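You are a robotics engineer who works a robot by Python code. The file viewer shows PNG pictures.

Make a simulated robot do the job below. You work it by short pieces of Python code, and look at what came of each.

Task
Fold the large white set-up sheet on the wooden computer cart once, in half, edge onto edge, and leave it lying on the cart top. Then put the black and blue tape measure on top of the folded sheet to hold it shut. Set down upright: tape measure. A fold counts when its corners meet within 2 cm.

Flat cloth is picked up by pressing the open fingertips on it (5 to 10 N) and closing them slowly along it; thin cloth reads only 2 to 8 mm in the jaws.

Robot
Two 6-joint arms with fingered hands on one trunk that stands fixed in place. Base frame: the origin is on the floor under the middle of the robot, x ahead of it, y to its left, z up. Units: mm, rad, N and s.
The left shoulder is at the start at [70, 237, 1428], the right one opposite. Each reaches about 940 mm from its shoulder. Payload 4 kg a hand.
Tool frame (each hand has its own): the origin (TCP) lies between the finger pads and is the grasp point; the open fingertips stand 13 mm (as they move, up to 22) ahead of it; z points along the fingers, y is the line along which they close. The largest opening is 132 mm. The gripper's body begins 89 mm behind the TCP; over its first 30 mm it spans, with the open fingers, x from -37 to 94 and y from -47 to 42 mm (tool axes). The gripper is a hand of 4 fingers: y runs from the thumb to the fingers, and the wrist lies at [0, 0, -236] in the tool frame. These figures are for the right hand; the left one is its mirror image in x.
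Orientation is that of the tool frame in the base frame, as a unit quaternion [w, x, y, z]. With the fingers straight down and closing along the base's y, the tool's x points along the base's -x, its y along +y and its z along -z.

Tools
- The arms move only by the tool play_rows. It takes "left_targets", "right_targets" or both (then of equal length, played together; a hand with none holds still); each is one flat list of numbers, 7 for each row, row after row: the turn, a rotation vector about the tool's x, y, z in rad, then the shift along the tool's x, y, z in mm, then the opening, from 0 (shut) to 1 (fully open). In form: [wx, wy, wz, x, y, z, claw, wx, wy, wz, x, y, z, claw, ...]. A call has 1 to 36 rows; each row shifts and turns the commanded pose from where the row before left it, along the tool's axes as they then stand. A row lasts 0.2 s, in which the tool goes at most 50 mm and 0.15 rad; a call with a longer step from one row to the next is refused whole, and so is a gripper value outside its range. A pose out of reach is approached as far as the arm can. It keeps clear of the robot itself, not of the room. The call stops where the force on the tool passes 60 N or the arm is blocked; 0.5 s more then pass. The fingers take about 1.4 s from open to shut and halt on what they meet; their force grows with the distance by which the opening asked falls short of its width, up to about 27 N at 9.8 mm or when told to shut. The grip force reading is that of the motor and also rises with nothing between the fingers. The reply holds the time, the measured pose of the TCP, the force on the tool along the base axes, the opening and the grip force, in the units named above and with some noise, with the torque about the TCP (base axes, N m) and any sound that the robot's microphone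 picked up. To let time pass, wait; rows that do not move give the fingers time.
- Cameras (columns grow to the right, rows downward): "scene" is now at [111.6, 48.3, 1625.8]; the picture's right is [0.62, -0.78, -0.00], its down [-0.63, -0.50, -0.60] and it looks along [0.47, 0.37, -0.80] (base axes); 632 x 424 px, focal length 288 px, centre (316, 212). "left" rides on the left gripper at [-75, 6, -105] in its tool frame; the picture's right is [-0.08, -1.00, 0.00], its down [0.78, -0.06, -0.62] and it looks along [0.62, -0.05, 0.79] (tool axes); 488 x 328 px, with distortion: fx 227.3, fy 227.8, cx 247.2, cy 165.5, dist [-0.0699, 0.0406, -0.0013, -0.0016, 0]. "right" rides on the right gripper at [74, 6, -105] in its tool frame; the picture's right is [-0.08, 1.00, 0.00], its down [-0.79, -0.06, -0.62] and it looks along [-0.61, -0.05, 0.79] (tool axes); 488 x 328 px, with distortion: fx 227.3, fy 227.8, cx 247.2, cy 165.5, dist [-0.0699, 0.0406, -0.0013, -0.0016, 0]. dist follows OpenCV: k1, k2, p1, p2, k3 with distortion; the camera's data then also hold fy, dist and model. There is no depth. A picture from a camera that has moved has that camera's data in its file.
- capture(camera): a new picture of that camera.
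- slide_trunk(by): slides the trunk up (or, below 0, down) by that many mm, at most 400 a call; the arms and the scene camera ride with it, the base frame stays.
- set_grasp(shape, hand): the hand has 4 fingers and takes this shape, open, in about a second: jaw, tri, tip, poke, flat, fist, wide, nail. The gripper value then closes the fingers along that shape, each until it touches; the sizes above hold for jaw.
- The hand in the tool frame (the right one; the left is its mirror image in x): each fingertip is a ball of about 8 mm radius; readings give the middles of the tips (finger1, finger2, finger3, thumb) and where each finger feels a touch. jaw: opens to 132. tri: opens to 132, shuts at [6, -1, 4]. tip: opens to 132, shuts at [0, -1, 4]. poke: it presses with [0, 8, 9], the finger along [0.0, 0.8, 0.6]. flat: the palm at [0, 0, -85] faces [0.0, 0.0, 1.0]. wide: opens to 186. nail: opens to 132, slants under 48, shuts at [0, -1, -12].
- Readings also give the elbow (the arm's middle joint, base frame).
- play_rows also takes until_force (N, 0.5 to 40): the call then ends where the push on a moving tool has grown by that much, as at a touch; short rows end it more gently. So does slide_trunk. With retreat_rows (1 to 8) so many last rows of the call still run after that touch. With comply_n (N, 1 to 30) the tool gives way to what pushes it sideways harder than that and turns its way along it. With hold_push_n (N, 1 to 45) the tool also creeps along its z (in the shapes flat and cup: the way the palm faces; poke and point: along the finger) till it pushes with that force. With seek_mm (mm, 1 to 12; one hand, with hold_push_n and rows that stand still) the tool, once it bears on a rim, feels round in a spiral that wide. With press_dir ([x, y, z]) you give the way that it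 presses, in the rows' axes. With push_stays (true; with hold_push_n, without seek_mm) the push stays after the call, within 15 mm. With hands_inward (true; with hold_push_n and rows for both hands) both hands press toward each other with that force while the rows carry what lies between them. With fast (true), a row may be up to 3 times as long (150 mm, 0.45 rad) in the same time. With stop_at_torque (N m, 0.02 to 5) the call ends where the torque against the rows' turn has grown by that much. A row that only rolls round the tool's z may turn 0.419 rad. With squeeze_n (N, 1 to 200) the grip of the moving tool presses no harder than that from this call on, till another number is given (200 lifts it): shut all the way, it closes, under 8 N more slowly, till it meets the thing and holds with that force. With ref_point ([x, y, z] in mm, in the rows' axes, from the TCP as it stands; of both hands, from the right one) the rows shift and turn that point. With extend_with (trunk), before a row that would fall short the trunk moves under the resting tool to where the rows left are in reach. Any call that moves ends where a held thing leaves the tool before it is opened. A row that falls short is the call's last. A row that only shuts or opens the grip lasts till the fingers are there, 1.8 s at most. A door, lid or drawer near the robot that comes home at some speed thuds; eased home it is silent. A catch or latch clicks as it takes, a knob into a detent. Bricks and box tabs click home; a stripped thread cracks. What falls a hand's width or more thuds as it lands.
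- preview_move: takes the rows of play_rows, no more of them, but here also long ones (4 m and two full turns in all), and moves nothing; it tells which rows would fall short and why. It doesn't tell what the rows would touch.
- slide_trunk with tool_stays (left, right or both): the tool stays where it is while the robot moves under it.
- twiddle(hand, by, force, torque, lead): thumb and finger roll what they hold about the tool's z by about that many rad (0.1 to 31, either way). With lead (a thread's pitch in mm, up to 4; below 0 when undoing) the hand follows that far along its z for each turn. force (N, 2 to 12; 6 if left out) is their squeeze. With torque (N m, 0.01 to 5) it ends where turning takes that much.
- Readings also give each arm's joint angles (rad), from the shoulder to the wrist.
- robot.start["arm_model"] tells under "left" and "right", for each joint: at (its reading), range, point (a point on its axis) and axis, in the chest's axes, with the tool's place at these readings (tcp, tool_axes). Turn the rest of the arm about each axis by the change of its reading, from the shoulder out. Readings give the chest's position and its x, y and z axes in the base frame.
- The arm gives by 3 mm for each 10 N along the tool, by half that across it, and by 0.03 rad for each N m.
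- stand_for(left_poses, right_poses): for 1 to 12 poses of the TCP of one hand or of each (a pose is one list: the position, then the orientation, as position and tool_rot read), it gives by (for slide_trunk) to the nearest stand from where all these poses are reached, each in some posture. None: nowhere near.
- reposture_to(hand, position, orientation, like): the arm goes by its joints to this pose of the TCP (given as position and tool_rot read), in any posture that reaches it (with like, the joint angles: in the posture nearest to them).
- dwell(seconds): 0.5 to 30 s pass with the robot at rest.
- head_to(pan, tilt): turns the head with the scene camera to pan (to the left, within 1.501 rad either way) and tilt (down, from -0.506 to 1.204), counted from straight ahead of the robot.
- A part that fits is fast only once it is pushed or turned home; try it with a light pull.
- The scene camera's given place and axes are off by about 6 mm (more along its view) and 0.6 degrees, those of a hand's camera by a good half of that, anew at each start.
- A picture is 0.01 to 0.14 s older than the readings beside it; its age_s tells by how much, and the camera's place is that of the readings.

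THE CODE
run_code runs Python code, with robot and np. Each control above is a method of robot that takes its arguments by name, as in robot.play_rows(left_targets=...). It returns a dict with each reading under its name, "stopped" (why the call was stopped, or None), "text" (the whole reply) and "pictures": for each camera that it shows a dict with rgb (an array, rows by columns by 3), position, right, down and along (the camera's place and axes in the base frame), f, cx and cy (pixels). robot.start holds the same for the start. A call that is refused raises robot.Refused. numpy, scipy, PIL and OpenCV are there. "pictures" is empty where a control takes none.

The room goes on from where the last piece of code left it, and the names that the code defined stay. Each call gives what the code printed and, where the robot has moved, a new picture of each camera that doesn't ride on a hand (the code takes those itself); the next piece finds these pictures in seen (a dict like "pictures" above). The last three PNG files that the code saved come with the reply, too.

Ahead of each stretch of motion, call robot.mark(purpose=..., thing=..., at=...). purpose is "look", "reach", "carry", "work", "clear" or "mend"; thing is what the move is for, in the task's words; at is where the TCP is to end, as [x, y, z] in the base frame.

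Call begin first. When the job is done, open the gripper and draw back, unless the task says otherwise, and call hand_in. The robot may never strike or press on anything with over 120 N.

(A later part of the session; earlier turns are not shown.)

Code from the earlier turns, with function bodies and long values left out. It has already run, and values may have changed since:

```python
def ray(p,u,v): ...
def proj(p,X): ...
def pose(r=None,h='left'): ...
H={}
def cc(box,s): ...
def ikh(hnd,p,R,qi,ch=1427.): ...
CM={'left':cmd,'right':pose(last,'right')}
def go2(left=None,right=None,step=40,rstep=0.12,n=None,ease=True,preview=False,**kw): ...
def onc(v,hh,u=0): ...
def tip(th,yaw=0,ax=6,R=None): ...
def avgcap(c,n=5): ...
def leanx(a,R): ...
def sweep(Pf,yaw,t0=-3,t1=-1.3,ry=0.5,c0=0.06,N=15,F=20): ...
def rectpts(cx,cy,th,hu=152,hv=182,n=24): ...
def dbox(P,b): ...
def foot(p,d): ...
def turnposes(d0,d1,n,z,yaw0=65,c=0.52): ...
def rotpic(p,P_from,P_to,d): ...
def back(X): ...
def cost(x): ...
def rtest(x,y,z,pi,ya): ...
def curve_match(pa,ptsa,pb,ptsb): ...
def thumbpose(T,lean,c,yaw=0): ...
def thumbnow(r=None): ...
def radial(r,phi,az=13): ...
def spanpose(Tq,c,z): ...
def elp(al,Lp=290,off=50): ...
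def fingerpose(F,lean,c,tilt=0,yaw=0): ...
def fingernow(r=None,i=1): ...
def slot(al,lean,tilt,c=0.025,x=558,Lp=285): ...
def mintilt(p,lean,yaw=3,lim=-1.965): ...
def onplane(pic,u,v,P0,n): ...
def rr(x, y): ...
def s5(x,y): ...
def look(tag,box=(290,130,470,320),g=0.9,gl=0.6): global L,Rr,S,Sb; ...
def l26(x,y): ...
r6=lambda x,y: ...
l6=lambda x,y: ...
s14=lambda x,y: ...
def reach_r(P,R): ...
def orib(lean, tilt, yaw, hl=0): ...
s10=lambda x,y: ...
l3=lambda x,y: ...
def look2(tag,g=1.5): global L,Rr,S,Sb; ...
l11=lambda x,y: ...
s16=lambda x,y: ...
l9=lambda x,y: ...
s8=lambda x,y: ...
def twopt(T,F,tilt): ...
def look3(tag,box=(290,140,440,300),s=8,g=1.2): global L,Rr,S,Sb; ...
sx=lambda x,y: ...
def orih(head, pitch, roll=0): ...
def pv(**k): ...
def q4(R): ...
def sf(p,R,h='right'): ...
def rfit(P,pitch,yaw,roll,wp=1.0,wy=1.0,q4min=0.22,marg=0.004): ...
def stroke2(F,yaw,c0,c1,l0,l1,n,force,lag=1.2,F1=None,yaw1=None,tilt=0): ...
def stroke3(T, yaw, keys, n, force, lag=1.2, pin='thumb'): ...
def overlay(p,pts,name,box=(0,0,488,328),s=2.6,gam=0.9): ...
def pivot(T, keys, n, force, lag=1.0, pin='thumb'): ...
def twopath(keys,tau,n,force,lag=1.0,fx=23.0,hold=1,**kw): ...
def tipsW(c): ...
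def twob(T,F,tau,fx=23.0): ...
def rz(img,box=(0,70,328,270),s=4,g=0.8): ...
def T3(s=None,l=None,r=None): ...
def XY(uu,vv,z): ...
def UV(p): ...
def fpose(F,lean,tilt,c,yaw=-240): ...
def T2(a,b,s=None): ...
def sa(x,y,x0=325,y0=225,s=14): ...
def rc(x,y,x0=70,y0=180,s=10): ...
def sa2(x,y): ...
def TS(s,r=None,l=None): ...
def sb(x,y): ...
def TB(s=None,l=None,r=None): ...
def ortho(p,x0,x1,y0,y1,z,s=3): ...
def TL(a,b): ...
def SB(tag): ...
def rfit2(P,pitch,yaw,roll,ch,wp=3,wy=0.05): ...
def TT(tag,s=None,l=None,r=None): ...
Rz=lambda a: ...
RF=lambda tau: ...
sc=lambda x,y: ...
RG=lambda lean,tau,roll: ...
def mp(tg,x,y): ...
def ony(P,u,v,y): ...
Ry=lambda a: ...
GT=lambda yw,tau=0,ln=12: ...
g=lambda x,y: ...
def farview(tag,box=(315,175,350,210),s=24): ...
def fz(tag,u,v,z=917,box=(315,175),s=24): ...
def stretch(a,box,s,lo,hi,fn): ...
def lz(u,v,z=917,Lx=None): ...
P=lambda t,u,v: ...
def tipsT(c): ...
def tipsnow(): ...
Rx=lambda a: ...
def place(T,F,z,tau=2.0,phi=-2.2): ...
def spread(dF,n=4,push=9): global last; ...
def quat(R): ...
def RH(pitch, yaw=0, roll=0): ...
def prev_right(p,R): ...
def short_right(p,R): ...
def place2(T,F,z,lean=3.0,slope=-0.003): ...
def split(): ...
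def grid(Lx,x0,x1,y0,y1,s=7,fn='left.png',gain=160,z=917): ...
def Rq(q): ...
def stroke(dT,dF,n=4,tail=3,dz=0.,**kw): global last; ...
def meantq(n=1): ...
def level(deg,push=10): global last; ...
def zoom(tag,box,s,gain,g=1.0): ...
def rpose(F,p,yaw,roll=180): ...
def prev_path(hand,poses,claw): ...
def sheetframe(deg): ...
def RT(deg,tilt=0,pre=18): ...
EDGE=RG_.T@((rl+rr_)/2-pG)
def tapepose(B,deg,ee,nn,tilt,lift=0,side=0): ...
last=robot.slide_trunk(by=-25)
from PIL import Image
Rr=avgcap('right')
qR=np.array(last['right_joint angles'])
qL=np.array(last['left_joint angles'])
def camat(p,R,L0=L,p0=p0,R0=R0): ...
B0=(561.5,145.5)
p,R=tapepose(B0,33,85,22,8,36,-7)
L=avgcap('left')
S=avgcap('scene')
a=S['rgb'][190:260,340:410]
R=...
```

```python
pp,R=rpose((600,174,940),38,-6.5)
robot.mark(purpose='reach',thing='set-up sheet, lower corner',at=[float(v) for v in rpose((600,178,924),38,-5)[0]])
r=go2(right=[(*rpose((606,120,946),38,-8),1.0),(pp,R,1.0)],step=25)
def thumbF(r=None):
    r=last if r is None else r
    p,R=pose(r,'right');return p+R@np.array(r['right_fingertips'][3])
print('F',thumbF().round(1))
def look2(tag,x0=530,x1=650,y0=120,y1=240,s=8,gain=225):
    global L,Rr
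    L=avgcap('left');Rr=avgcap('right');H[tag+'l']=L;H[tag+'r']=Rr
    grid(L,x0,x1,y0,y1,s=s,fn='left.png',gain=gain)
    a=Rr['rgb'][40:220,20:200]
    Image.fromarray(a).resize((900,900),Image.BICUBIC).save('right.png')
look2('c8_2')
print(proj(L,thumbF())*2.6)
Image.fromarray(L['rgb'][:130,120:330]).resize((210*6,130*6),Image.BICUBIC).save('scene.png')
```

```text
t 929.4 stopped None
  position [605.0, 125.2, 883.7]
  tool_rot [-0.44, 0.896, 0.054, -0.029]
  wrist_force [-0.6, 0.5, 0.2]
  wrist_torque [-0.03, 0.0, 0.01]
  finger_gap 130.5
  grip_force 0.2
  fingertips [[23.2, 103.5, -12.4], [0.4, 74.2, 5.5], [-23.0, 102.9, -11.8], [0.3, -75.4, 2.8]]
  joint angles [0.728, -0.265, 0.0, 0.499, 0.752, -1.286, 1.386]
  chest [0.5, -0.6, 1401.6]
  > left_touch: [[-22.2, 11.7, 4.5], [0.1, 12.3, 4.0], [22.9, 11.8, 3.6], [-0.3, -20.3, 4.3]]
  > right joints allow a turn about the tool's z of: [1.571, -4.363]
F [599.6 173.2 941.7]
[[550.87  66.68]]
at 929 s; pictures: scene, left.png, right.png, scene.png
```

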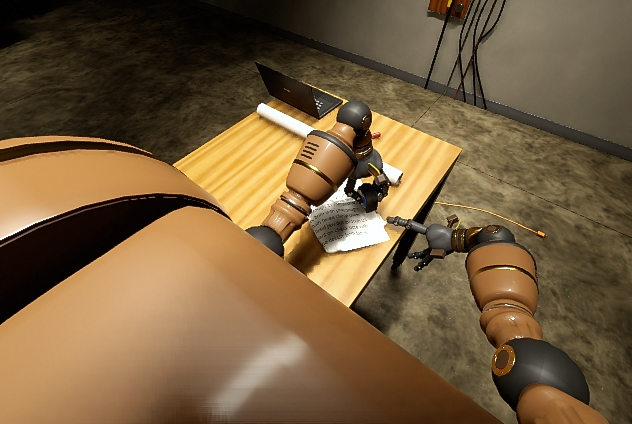

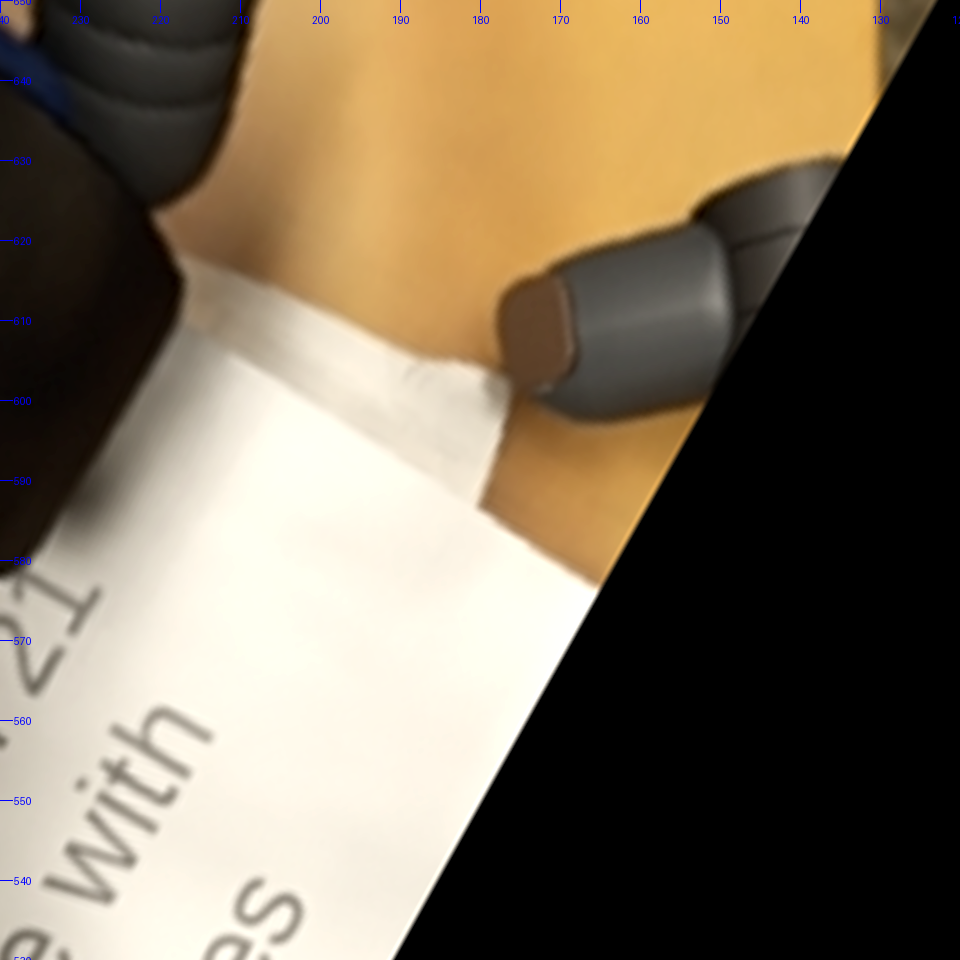

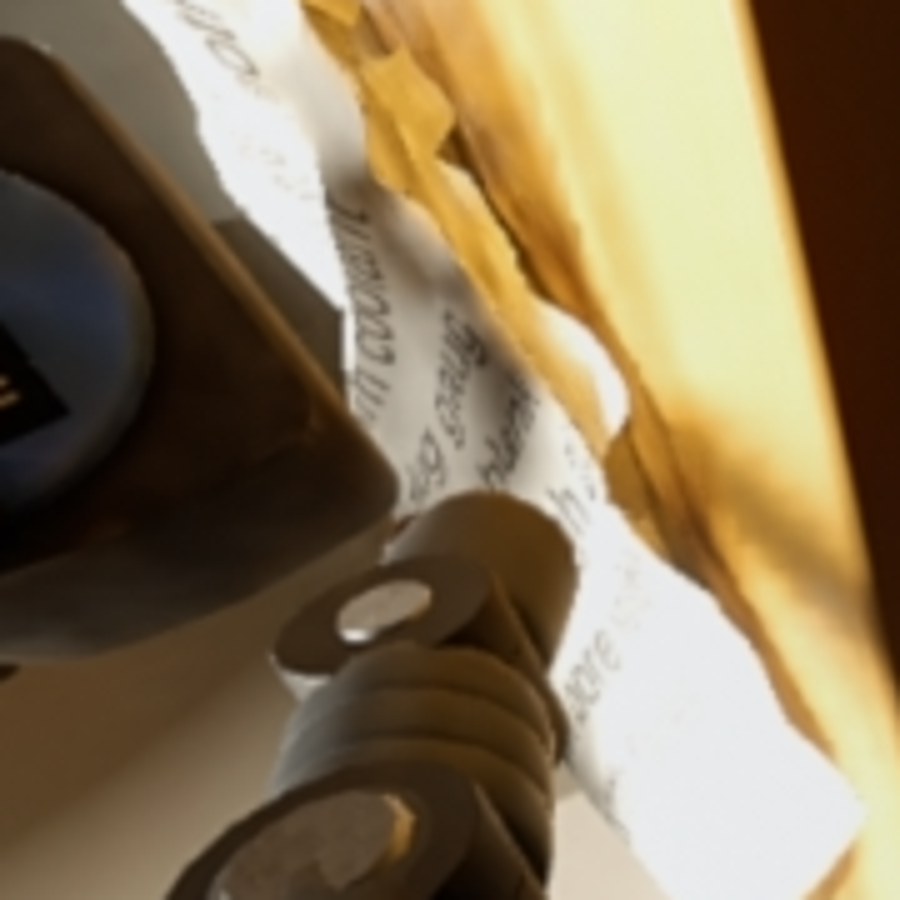

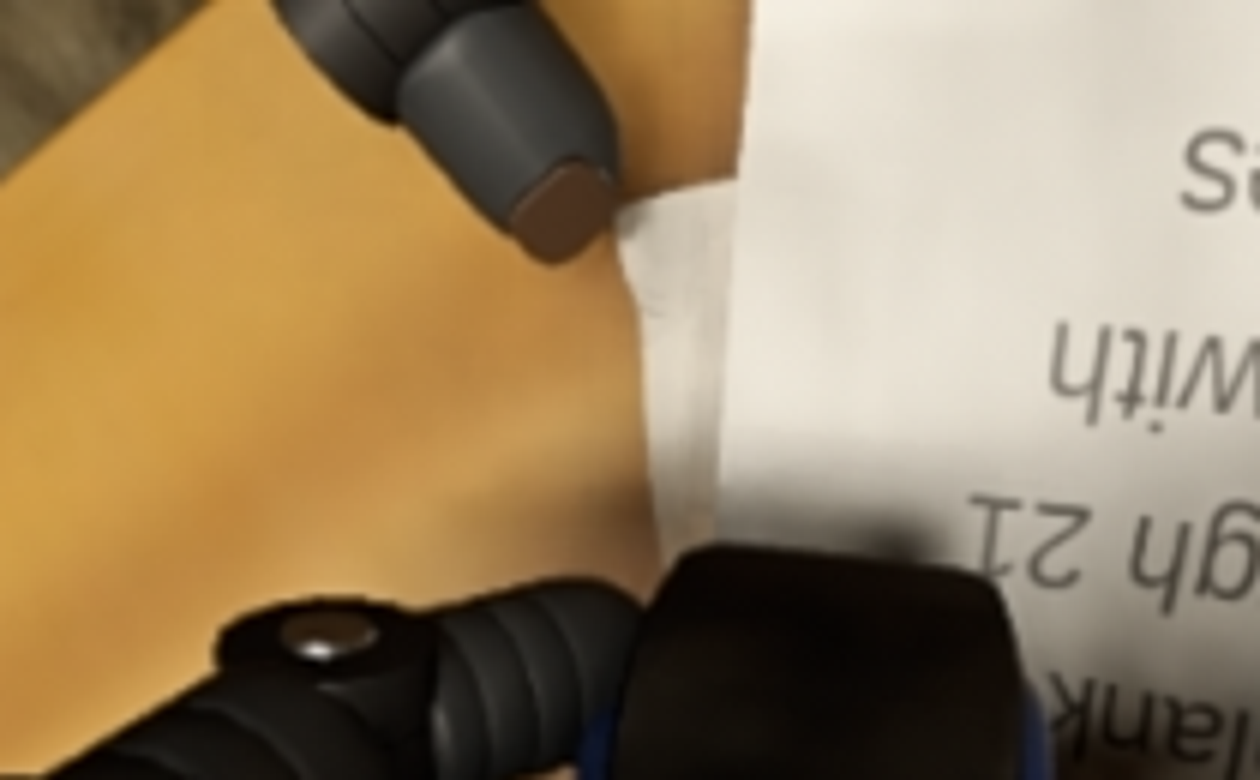

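```python
w1=rpose((599,180.5,929),38,-5.3,182.5);w2=rpose((599,180.5,919),38,-4.6,182.5)
for w in (w1,w2):
    q,err=ikh('right',*w,qR,ch=1402);print(err,q.round(2),q[1]+0.06+0.3*q[0])
print(prev_path('right',[w1,w2],1.0))
```

```text
3.7781967344585174e-13 [ 0.71 -0.27  0.    0.49  0.75 -1.24  1.43] -0.00027043015494168654
4.210361588776374e-13 [ 0.73 -0.27  0.    0.42  0.77 -1.19  1.4 ] 0.009316026837185326
every row is in reach
at 929 s; pictures: scene
```

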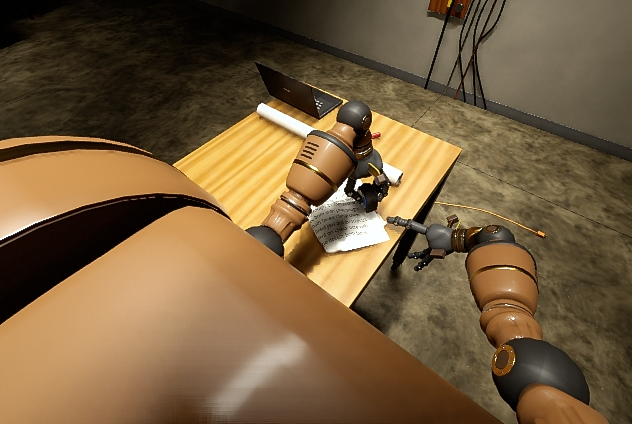

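```python
w1=rpose((599,180.5,929),38,-5.6,182.5);w2=rpose((599,180.5,917),38,-4.6,182.5)
r=go2(right=[(*w1,1.0)],step=8)
print('F',thumbF().round(1))
r=go2(right=[(*w2,1.0)],n=14,ease=False,until_force=1.8)
print('F',thumbF().round(1))
look2('c8_3')
Image.fromarray(L['rgb'][:130,120:330]).resize((210*6,130*6),Image.BICUBIC).save('scene.png')
```

```text
t 930.5 stopped None
  position [600.4, 129.9, 873.8]
  tool_rot [-0.437, 0.899, 0.028, -0.033]
  wrist_force [0.6, 0.1, 0.3]
  wrist_torque [0.01, -0.01, -0.01]
  finger_gap 130.5
  grip_force 0.0
  fingertips [[23.2, 103.5, -12.4], [0.4, 74.2, 5.5], [-23.0, 102.9, -11.8], [0.3, -75.4, 2.8]]
  joint angles [0.714, -0.274, 0.0, 0.489, 0.744, -1.246, 1.426]
  chest [0.4, -0.8, 1401.6]
  > left_touch: [[-23.2, 11.9, 3.1], [-0.3, 11.8, 4.0], [23.6, 12.1, 3.9], [0.2, -20.0, 3.9]]
  > right joints allow a turn about the tool's z of: [1.571, -4.363]
F [598.8 178.6 931.4]
t 933.1 stopped stopped in row 10 (right hand): the force on the tool changed by as much as was asked; the commanded pose now lies on the row's line, as far along as the tool got
  position [598.5, 129.6, 866.7]
  tool_rot [-0.439, 0.898, 0.022, -0.03]
  wrist_force [-0.3, -0.3, 2.2]
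  wrist_torque [0.1, -0.02, -0.02]
  finger_gap 131.7
  grip_force 0.0
  fingertips [[23.2, 103.5, -12.4], [0.4, 74.2, 5.5], [-23.0, 102.9, -11.8], [-0.4, -75.7, 3.8]]
  joint angles [0.712, -0.269, 0.0, 0.468, 0.761, -1.223, 1.414]
  chest [0.4, -0.8, 1401.6]
  > left_touch: [[-23.8, 11.2, 3.6], [0.4, 12.3, 3.9], [23.4, 12.3, 3.9], [-0.2, -19.5, 3.5]]
  > right_touch: [-, -, -, [0.0, -68.8, 8.2]]
  > right joints allow a turn about the tool's z of: [1.571, -4.363]
  > stopped in row 10 (right hand): the force on the tool changed by as much as was asked; the commanded pose now lies on the row's line, as far along as the tool got
F [596.8 179.  924.1]
at 933 s; pictures: scene, left.png, right.png, scene.png
```

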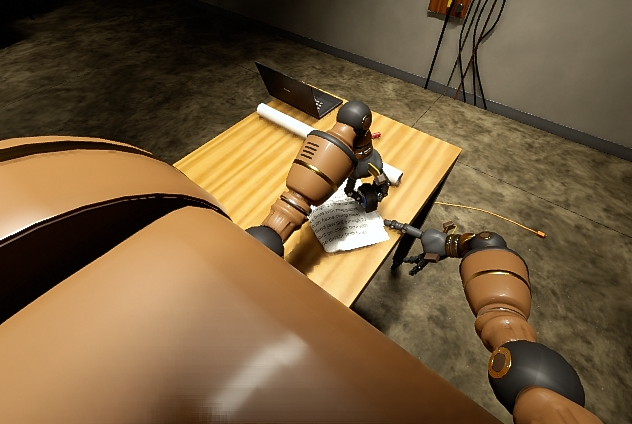

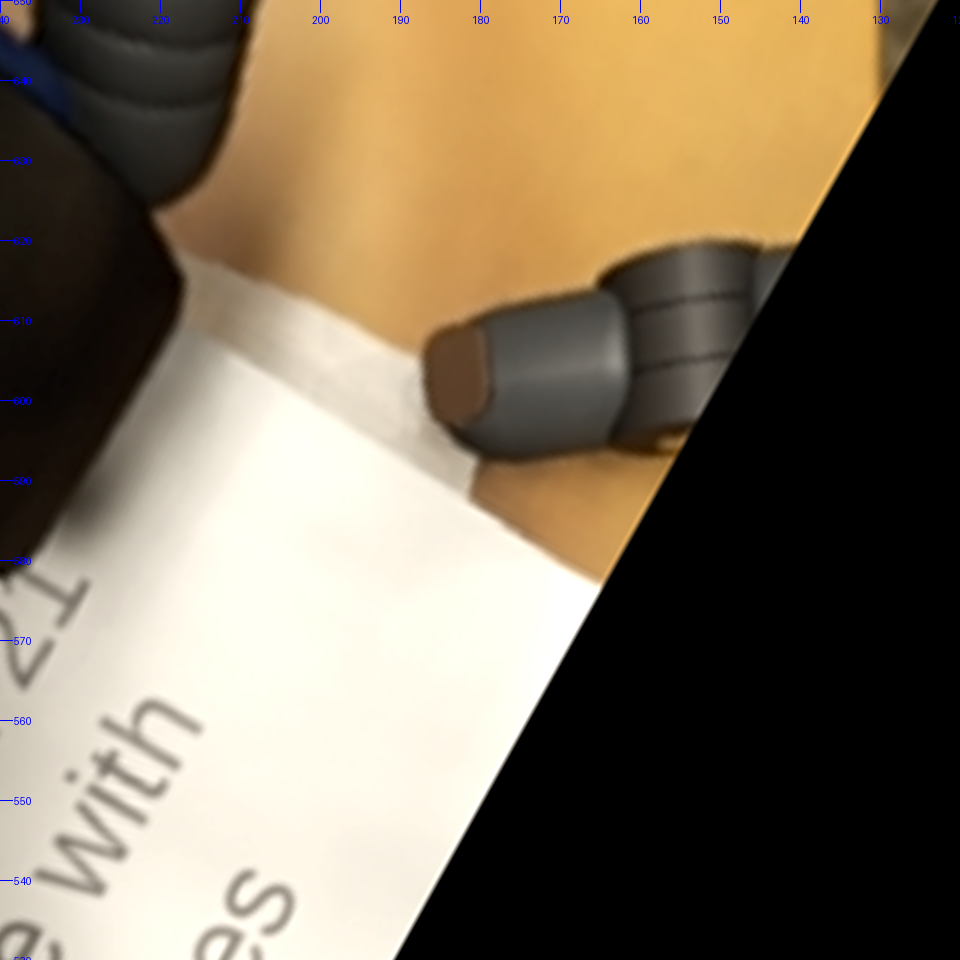

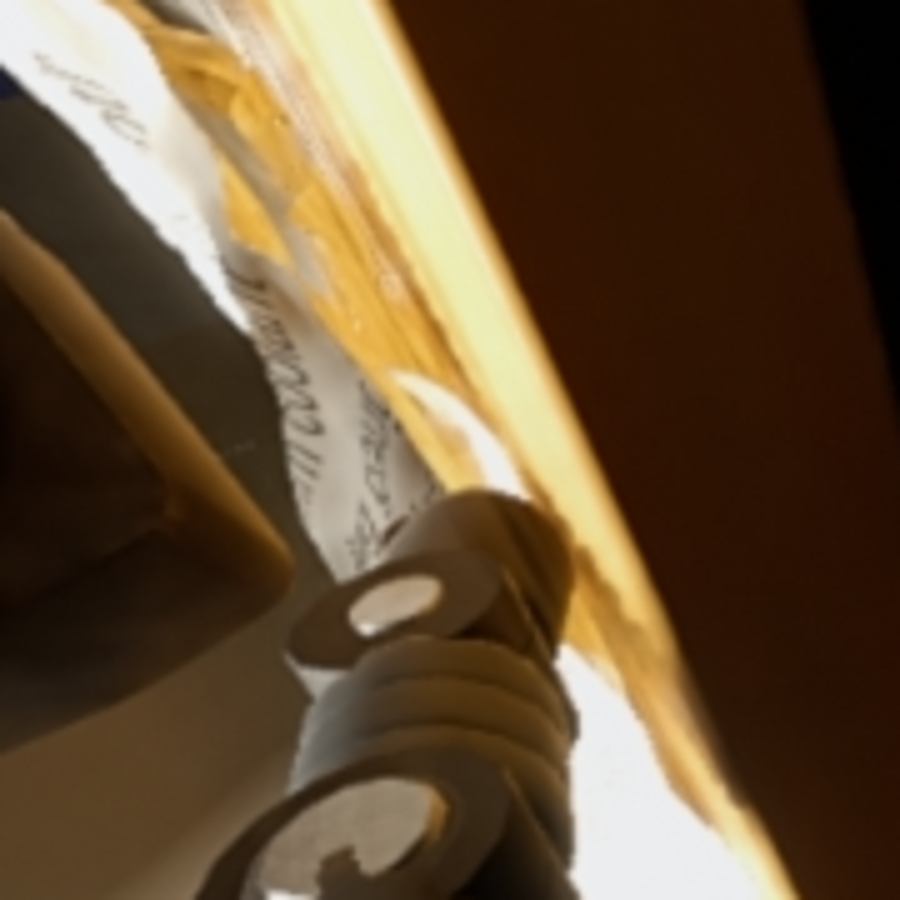

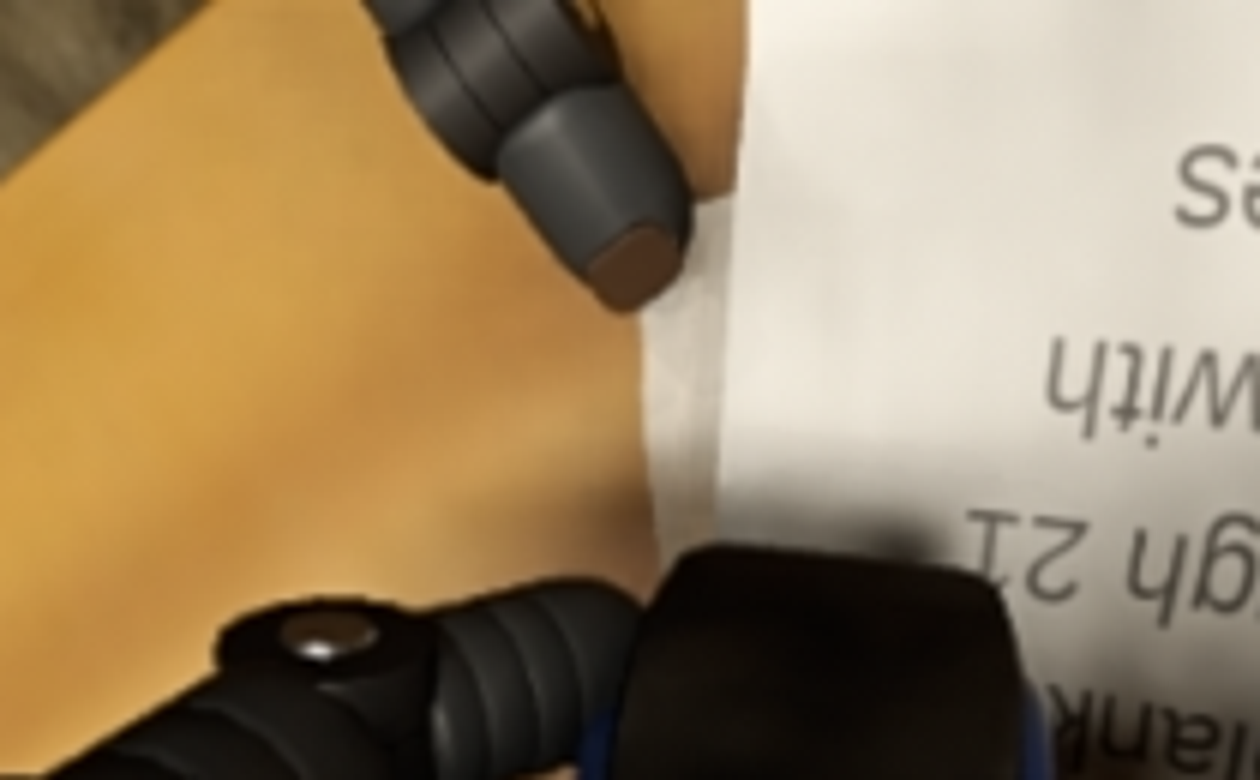

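```python
w0=rpose((598,180.5,930),38,-5.6,181);w1=rpose((597,186.5,929),38,-5.6,181);w2=rpose((597,186.5,917),38,-4.6,181)
for w in (w0,w1,w2):
    q,err=ikh('right',*w,qR,ch=1402);print(err,q.round(2),q[1]+0.06+0.3*q[0])
print(prev_path('right',[w0,w1,w2],1.0))
```

```text
2.098134956770544e-13 [ 0.72 -0.27  0.    0.47  0.75 -1.23  1.4 ] 0.0052952212827627465
3.7410681365153223e-13 [ 0.74 -0.28  0.    0.44  0.75 -1.22  1.39] 0.0010596563761532951
3.9784322973397685e-13 [ 0.76 -0.28  0.    0.35  0.78 -1.16  1.35] 0.013813316660943598
every row is in reach
at 933 s; pictures: scene
```

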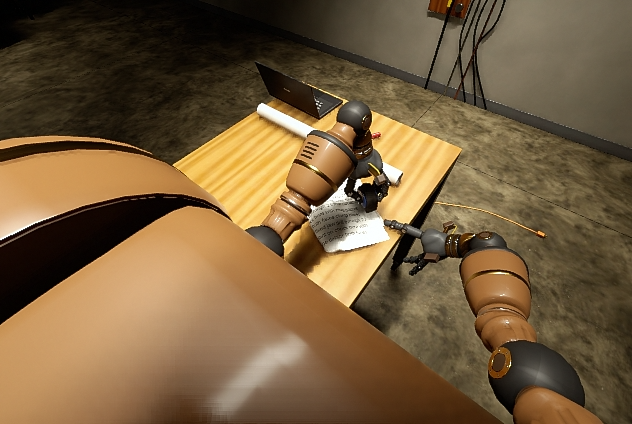

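```python
w0=rpose((597,180,930),38,-5.6,181);w1=rpose((596.5,185.5,929.5),38,-5.6,181);w2=rpose((596.5,185.5,917),38,-4.8,181)
r=go2(right=[(*w0,1.0),(*w1,1.0)],step=5)
print('F',thumbF().round(1))
r=go2(right=[(*w2,1.0)],n=14,ease=False,until_force=1.8)
print('F',thumbF().round(1))
look2('c8_4')
Image.fromarray(L['rgb'][:130,120:330]).resize((210*6,130*6),Image.BICUBIC).save('scene.png')
```

```text
t 934.5 stopped None
  position [601.1, 135.3, 870.8]
  tool_rot [-0.437, 0.898, 0.036, -0.027]
  wrist_force [-0.3, 0.6, -0.5]
  wrist_torque [0.03, 0.02, 0.03]
  finger_gap 130.8
  grip_force 0.0
  fingertips [[23.2, 103.5, -12.4], [0.4, 74.2, 5.5], [-23.0, 102.9, -11.8], [-0.5, -74.9, 2.9]]
  joint angles [0.735, -0.279, 0.0, 0.442, 0.752, -1.22, 1.391]
  chest [0.8, -0.6, 1401.6]
  > left_touch: [[-23.5, 12.3, 3.9], [0.3, 11.9, 4.3], [23.3, 12.9, 4.5], [-0.3, -19.7, 4.7]]
  > right joints allow a turn about the tool's z of: [1.571, -4.363]
F [597.3 183.6 928. ]
t 936.8 stopped stopped in row 9 (right hand): the force on the tool changed by as much as was asked; the commanded pose now lies on the row's line, as far along as the tool got
  position [600.9, 136.5, 866.0]
  tool_rot [-0.438, 0.898, 0.033, -0.025]
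  wrist_force [1.0, 1.1, 1.7]
  wrist_torque [0.14, 0.01, -0.03]
  finger_gap 131.7
  grip_force 0.1
  fingertips [[23.2, 103.5, -12.4], [0.4, 74.2, 5.5], [-23.0, 102.9, -11.8], [0.1, -76.0, 2.6]]
  joint angles [0.757, -0.276, 0.0, 0.382, 0.775, -1.187, 1.367]
  chest [0.4, -0.6, 1401.6]
  > left_touch: [[-22.9, 12.4, 4.2], [-0.1, 12.2, 4.4], [22.9, 12.2, 3.9], [0.3, -20.0, 4.7]]
  > right joints allow a turn about the tool's z of: [1.571, -4.363]
  > stopped in row 9 (right hand): the force on the tool changed by as much as was asked; the commanded pose now lies on the row's line, as far along as the tool got
F [598.  185.2 924.3]
at 937 s; pictures: scene, left.png, right.png, scene.png
```

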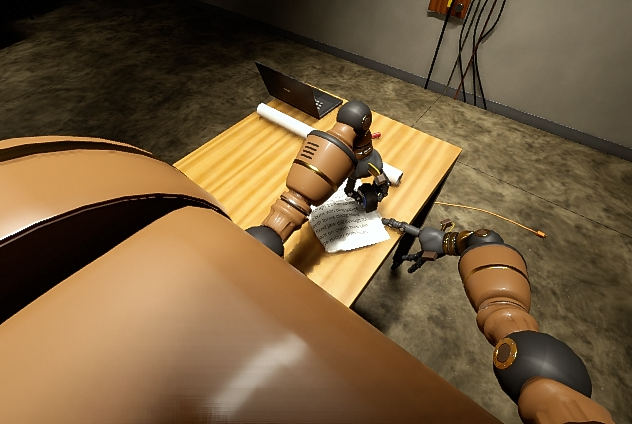

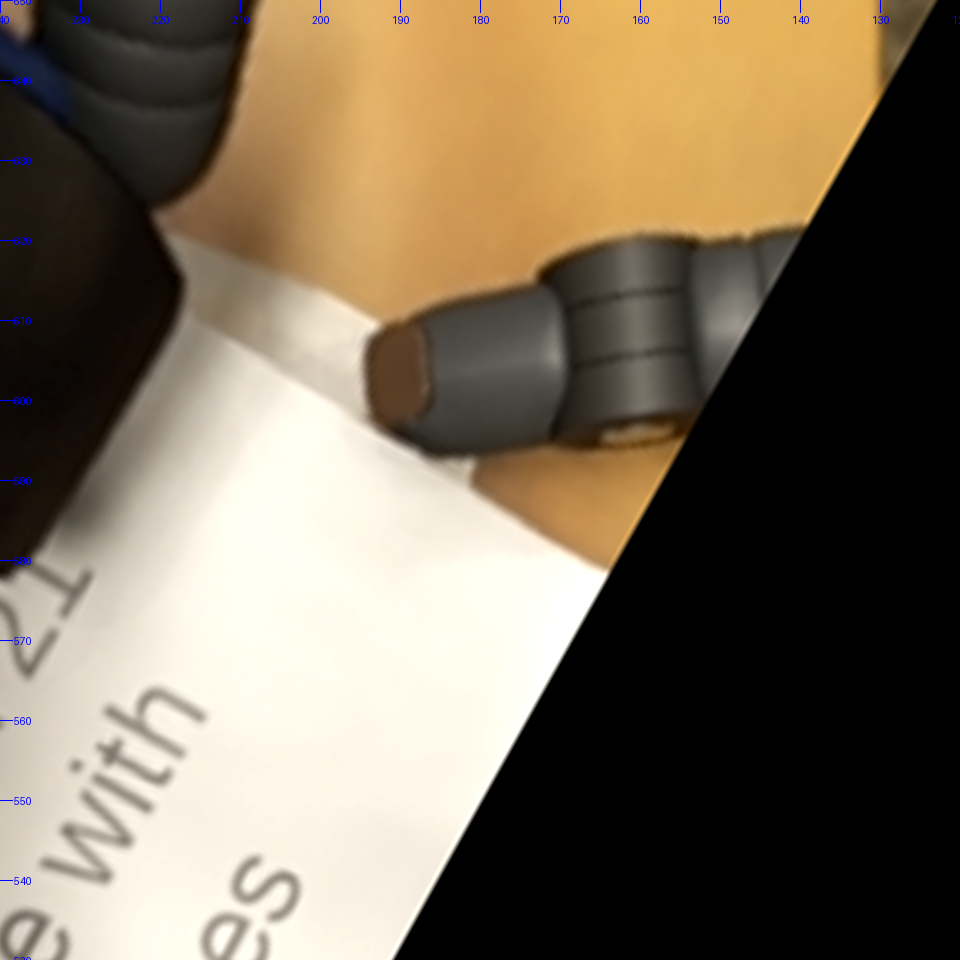

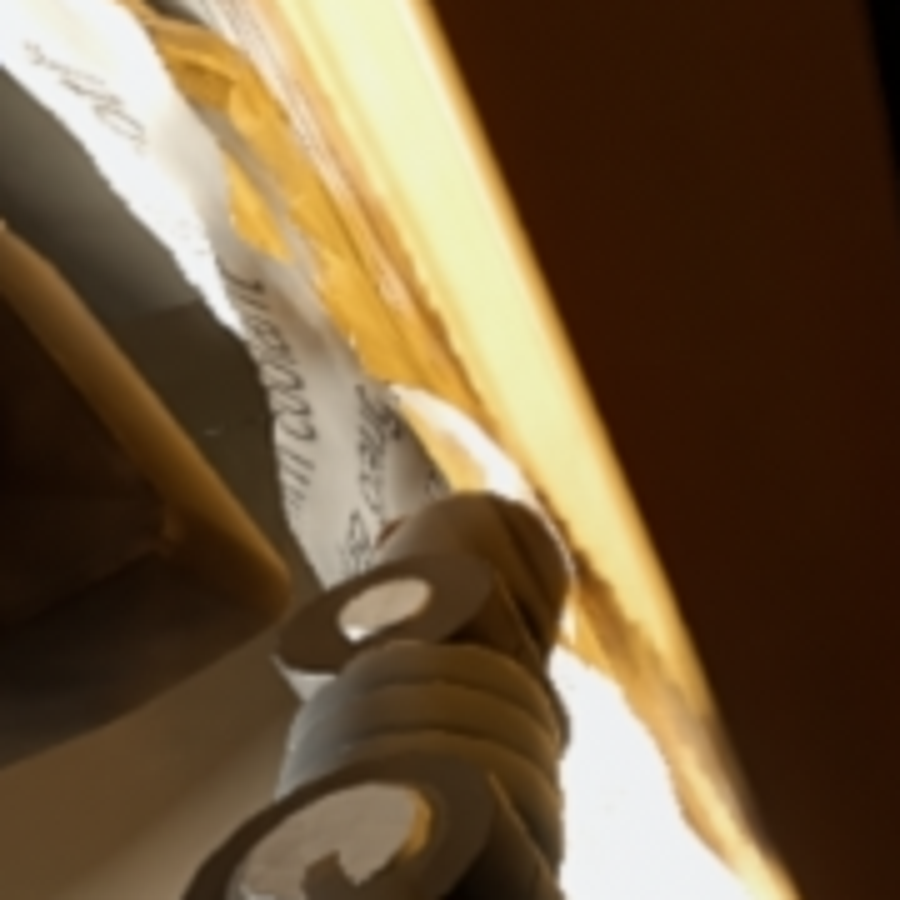

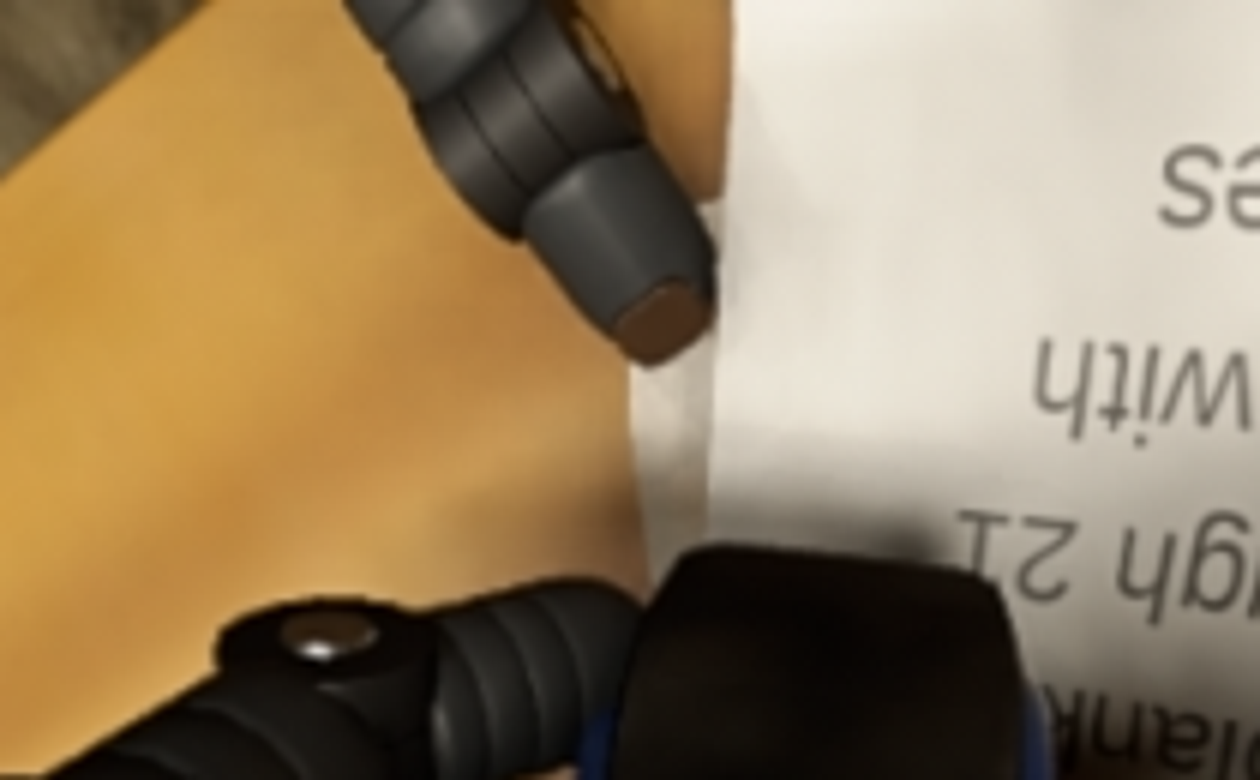

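```python
def toolpt(C,hand,u,v,xpl,r=None):
    p,R=pose(r or last,hand);o,d=ray(C,u,v);o=R.T@(o-p);d=R.T@d
    return o+d*(xpl-o[0])/d[0]
LJ=[toolpt(L,'left',u/2.6-.5,v/2.6-.5,-33) for u,v in [(455,272),(295,370)]]
print('left finger joints',np.round(LJ))
RJ=[toolpt(Rr,'right',20+u/5-.5,40+v/5-.5,11) for u,v in [(385,608),(330,860)]]
print('right thumb joints',np.round(RJ))
def segd(a,b,c,d,n=12):
    t=np.linspace(0,1,n)[:,None];A=a+(b-a)*t;Bq=c+(d-c)*t
    return np.linalg.norm(A[:,None]-Bq[None],axis=2).min()
def clear(pl,Rl,pr,Rrr):
    th=[pr+Rrr@np.array(v) for v in ([0,-75.5,3.5],[0,RJ[0][1],RJ[0][2]],[0,RJ[1][1],RJ[1][2]],[0,-20,-110])]
    rad=[10,12,14]
    out=[]
    for fx in (-23,0,23):
        f=[pl+Rl@np.array(v) for v in ([fx,17.7,5],[fx,LJ[0][1],LJ[0][2]],[fx,LJ[1][1],LJ[1][2]])]
        out.append(min(segd(f[i],f[i+1],th[j],th[j+1])-rad[j]-(9,11)[i] for i in range(2) for j in range(3)))
    return np.round(out,1)
pr,Rrr=pose(last,'right')
print('thumb pts',[np.round(pr+Rrr@np.array([0,j[1],j[2]])) for j in RJ])
B0=(563.5,146.5)
for ee,nn,tilt,lift,side in [(85,22,8,36,-7),(50,22,10,36,-7),(8,22,12,25,-6),(8,22,12,0,-6),(8,26,12,0,-6),(8,26,16,0,-6),(8,26,12,0,0),(8,26,16,0,0)]:
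    p,R=tapepose(B0,33,ee,nn,tilt,lift,side)
    q,err=ikh('left',p,R,qL,ch=1402)
    print((ee,nn,tilt,lift,side),p.round(0),'err %.1f'%err,q.round(2),'m %.2f'%(q[1]+0.06+0.3*q[0]),clear(p,R,pr+[3,0,0],Rrr),clear(p,R,*rpose((582,160,924),38,-9)),clear(p,R,*rpose((571,150,924),38,-11)))
```

```text
left finger joints [[-33.  36. -11.]
 [-33.  48. -43.]]
right thumb joints [[ 11. -76. -12.]
 [ 11. -62. -46.]]
thumb pts [array([599., 174., 933.]), array([602., 138., 943.])]
(85, 22, 8, 36, -7) [603. 255. 996.] err 0.0 [ 0.48  0.2   0.    1.53  0.48 -1.9  -0.48] m 0.41 [62.5 73.8 88.2] [ 82.5  97.6 113.8] [ 92.6 108.6 125.9]
(50, 22, 10, 36, -7) [583. 224. 997.] err 0.0 [ 0.41  0.12  0.    1.65  0.38 -1.94 -0.46] m 0.30 [50.  53.2 62.9] [59.4 70.5 85.6] [66.4 80.  96.2]
(8, 22, 12, 25, -6) [560. 187. 987.] err 0.0 [ 0.34 -0.01  0.    1.74  0.21 -1.96 -0.48] m 0.16 [41.8 37.2 35.3] [38.1 38.9 47.9] [37.7 43.7 56.4]
(8, 22, 12, 0, -6) [560. 187. 962.] err 0.0 [ 0.32 -0.01  0.    1.7   0.21 -1.89 -0.5 ] m 0.15 [25.7 17.3 14.9] [16.5 19.3 31.5] [15.8 26.1 41.2]
(8, 26, 12, 0, -6) [557. 189. 962.] err 0.0 [ 0.31 -0.    0.    1.72  0.21 -1.9  -0.49] m 0.15 [28.3 20.  17.7] [19.1 21.7 32.8] [18.1 27.9 42.1]
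(8, 26, 16, 0, -6) [555. 187. 963.] err 0.0 [ 0.28 -0.05  0.    1.76  0.1  -1.88 -0.53] m 0.09 [28.9 22.1 19.3] [19.5 21.5 33.3] [17.4 26.8 41.8]
(8, 26, 12, 0, 0) [561. 187. 962.] err 0.0 [ 0.38 -0.04  0.    1.63  0.11 -1.97 -0.51] m 0.13 [21.3 15.7 13.4] [14.6 17.7 30.2] [13.9 24.8 40.1]
(8, 26, 16, 0, 0) [559. 184. 964.] err 0.0 [ 0.35 -0.09  0.    1.67 -0.   -1.95 -0.55] m 0.07 [22.  17.6 14.9] [15.  17.4 30.4] [13.1 23.6 39.6]
at 937 s; pictures: none, as the robot has not moved
```

```python
wa=tapepose(B0,33,35,23,13,30,-4);wb=tapepose(B0,33,7,23,15,12,-1)
for w in (wa,wb):
    q,err=ikh('left',*w,qL,ch=1402);print(err,q.round(2),q[1]+0.06+0.3*q[0])
txt=prev_path('left',[wa,wb],0.0);print(txt)
if 'every row' in txt:
    robot.mark(purpose='work',thing='set-up sheet, upper corner held with the tape measure',at=[float(v) for v in tapepose(B0,33,7,23,15,0,-1)[0]])
    r=go2(left=[(*wa,0.0),(*wb,0.0)],step=20)
    look2('c8_5',510,630,110,230,gain=200)
    Image.fromarray(L['rgb']).resize((int(488*2.6),int(328*2.6)),Image.BICUBIC).save('scene.png')
    print(last['right_wrist_force'],thumbF())
```

```text
1.315834066827638e-11 [ 0.4   0.03  0.    1.68  0.22 -1.97 -0.49] 0.21271195410913318
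3.434938146016609e-13 [ 0.36 -0.08  0.    1.69  0.04 -1.97 -0.53] 0.08816662049178782
every row is in reach
t 938.7 stopped None
  position [558.3, 179.9, 969.8]
  tool_rot [0.067, 0.877, 0.476, 0.006]
  wrist_force [-0.7, -0.5, -1.7]
  wrist_torque [0.02, -0.02, 0.02]
  finger_gap 28.1
  grip_force 26.9
  fingertips [[-23.0, 17.5, 5.4], [0.1, 17.7, 4.8], [22.7, 18.6, 5.1], [-0.3, -25.6, 3.6]]
  joint angles [0.349, -0.091, 0.0, 1.689, 0.024, -1.963, -0.538]
  chest [0.2, -0.8, 1401.6]
  > left_touch: [[-22.6, 12.4, 3.9], [0.1, 12.1, 3.6], [22.9, 12.6, 4.4], [-0.2, -20.5, 3.9]]
  > left joints allow a turn about the tool's z of: [2.443, -3.491]
[0.2, 0.0, 3.4] [598.08 184.92 924.3 ]
at 939 s; pictures: scene, left.png, right.png, scene.png
```

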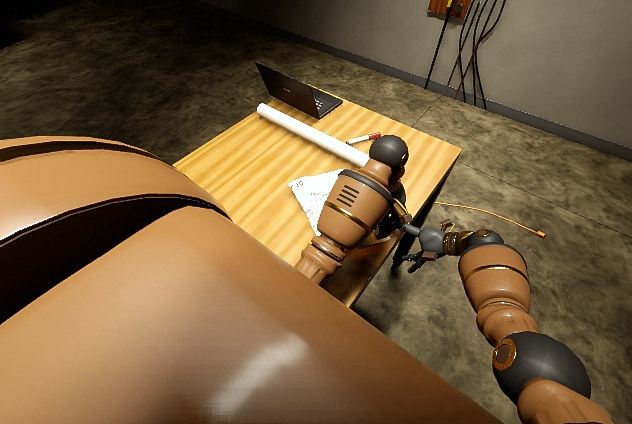

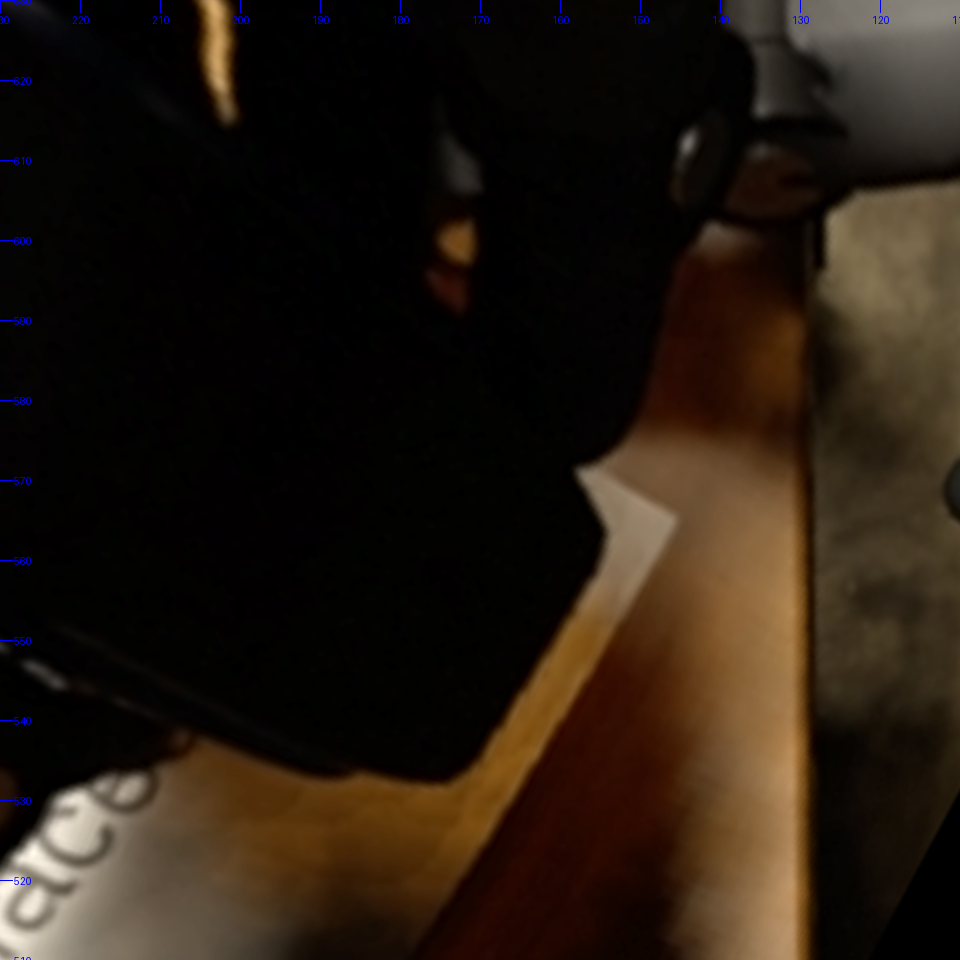

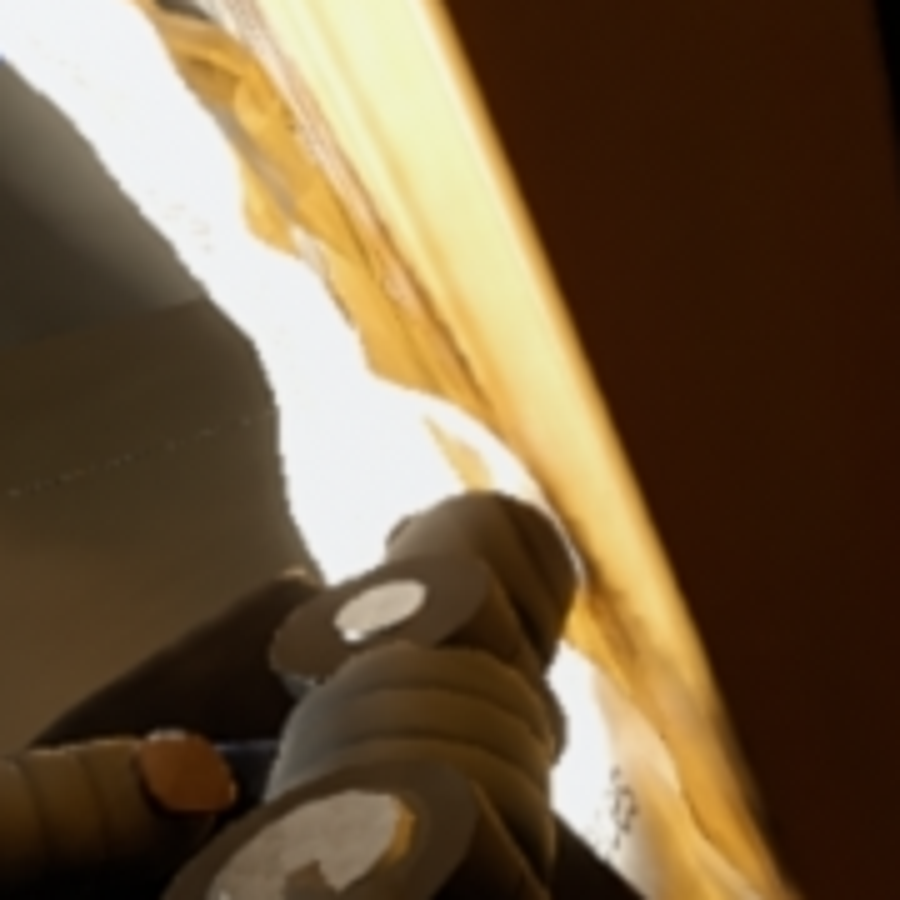

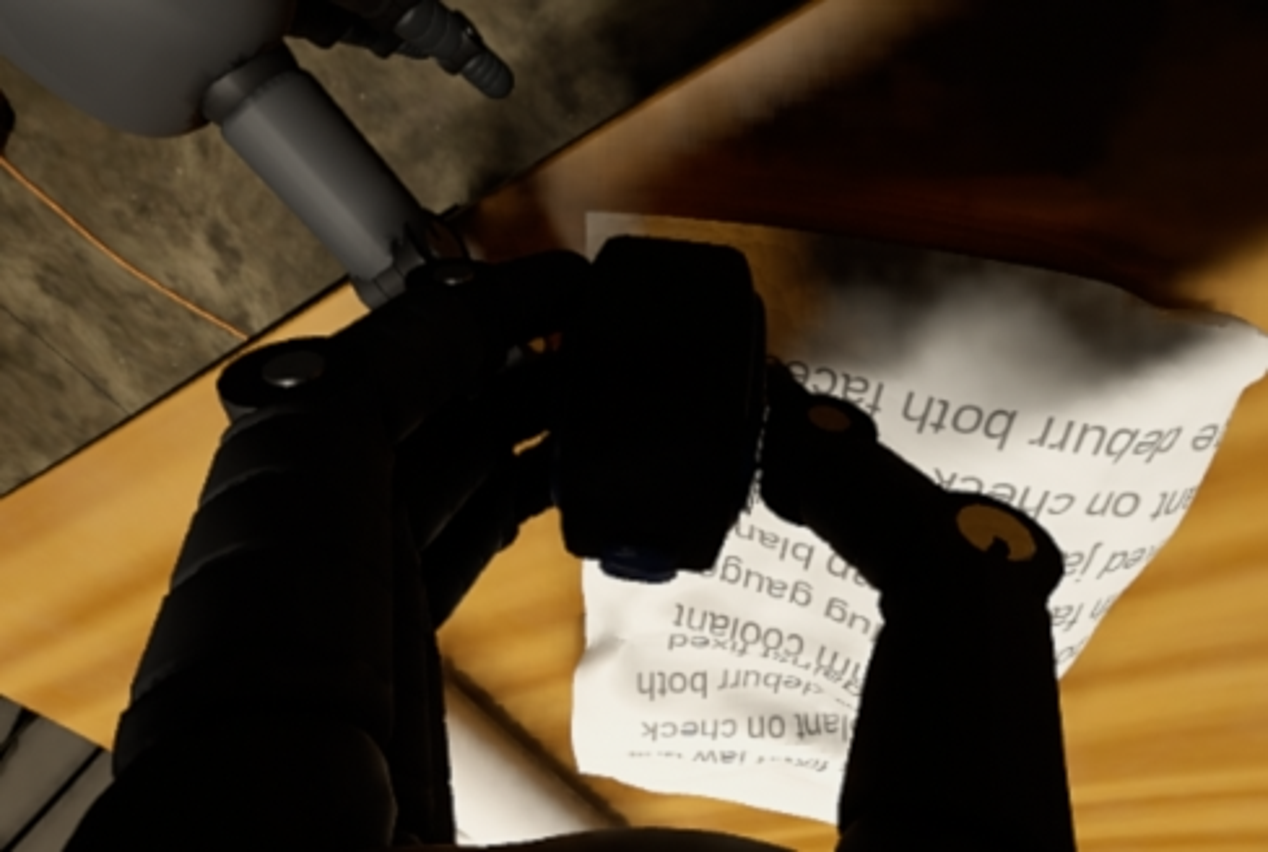

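```python
e_,n_=sheetframe(33)
def edgepos(r=None):
    p,R=pose(r or last,'left');return p+R@EDGE
Bc=lz(587,212,918);print('B',Bc)
E=edgepos();print('edge',E,(E-Bc)@e_,(E-Bc)@n_)
p,R=CM['left']
tgt=p+np.array([0,0,-16.])+e_*(7-(E-Bc)@e_)+n_*(22-(E-Bc)@n_)
mid=tgt+np.array([0,0,12.])
r=go2(left=[(mid,R,0.0)],n=2)
r=go2(left=[(tgt,R,0.0)],n=12,ease=False,until_force=2.5)
E=edgepos();print('edge',E,(E-Bc)@e_,(E-Bc)@n_)
look2('c8_6',510,630,110,230,gain=140)
Image.fromarray(np.clip(255*(L['rgb']/255.)**0.6,0,255).astype(np.uint8)).resize((int(488*2.6),int(328*2.6)),Image.BICUBIC).save('scene.png')
print(last['right_wrist_force'],thumbF())
```

```text
B [564.82 145.15 918.  ]
edge [545.76 162.23 922.59] 3.9429207913820976 25.292773723157126
t 939.6 stopped None
  position [562.3, 179.5, 966.6]
  tool_rot [0.064, 0.876, 0.477, 0.006]
  wrist_force [1.0, 0.3, -2.0]
  wrist_torque [0.0, 0.04, 0.01]
  finger_gap 28.1
  grip_force 27.2
  fingertips [[-23.0, 17.5, 5.4], [0.1, 17.7, 4.8], [22.7, 18.6, 5.1], [-0.3, -25.6, 3.6]]
  joint angles [0.36, -0.086, 0.0, 1.669, 0.031, -1.953, -0.536]
  chest [0.1, -0.5, 1403.1]
  > left_touch: [[-22.9, 12.0, 4.1], [0.1, 11.6, 3.8], [22.3, 11.5, 5.2], [-0.2, -19.9, 3.5]]
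  > right_touch: [-, -, -, [-0.1, -68.2, 10.1]]
  > left joints allow a turn about the tool's z of: [2.443, -3.491]
t 942.0 stopped stopped in row 9 (left hand): the force on the tool changed by as much as was asked; the commanded pose now lies on the row's line, as far along as the tool got
  position [563.4, 179.7, 959.3]
  tool_rot [0.066, 0.877, 0.476, 0.006]
  wrist_force [-0.2, -0.6, -0.8]
  wrist_torque [0.02, 0.02, 0.01]
  finger_gap 28.1
  grip_force 26.8
  fingertips [[-22.0, 16.8, 4.6], [-0.3, 16.5, 5.0], [23.4, 17.1, 4.4], [-0.2, -27.1, 3.2]]
  joint angles [0.356, -0.086, 0.0, 1.653, 0.03, -1.936, -0.538]
  chest [-0.0, -0.4, 1403.1]
  > left_touch: [[-23.7, 11.9, 4.4], [0.0, 12.3, 3.8], [23.1, 12.4, 3.8], [0.4, -20.2, 4.2]]
  > right_touch: [-, -, -, [-0.7, -67.6, 9.5]]
  > left joints allow a turn about the tool's z of: [2.443, -3.491]
  > stopped in row 9 (left hand): the force on the tool changed by as much as was asked; the commanded pose now lies on the row's line, as far along as the tool got
edge [550.81 162.11 912.08] 6.597800674500937 20.989153947322215
[-0.2, -0.5, 3.4] [597.18 184.97 925.09]
at 942 s; pictures: scene, left.png, right.png, scene.png
```

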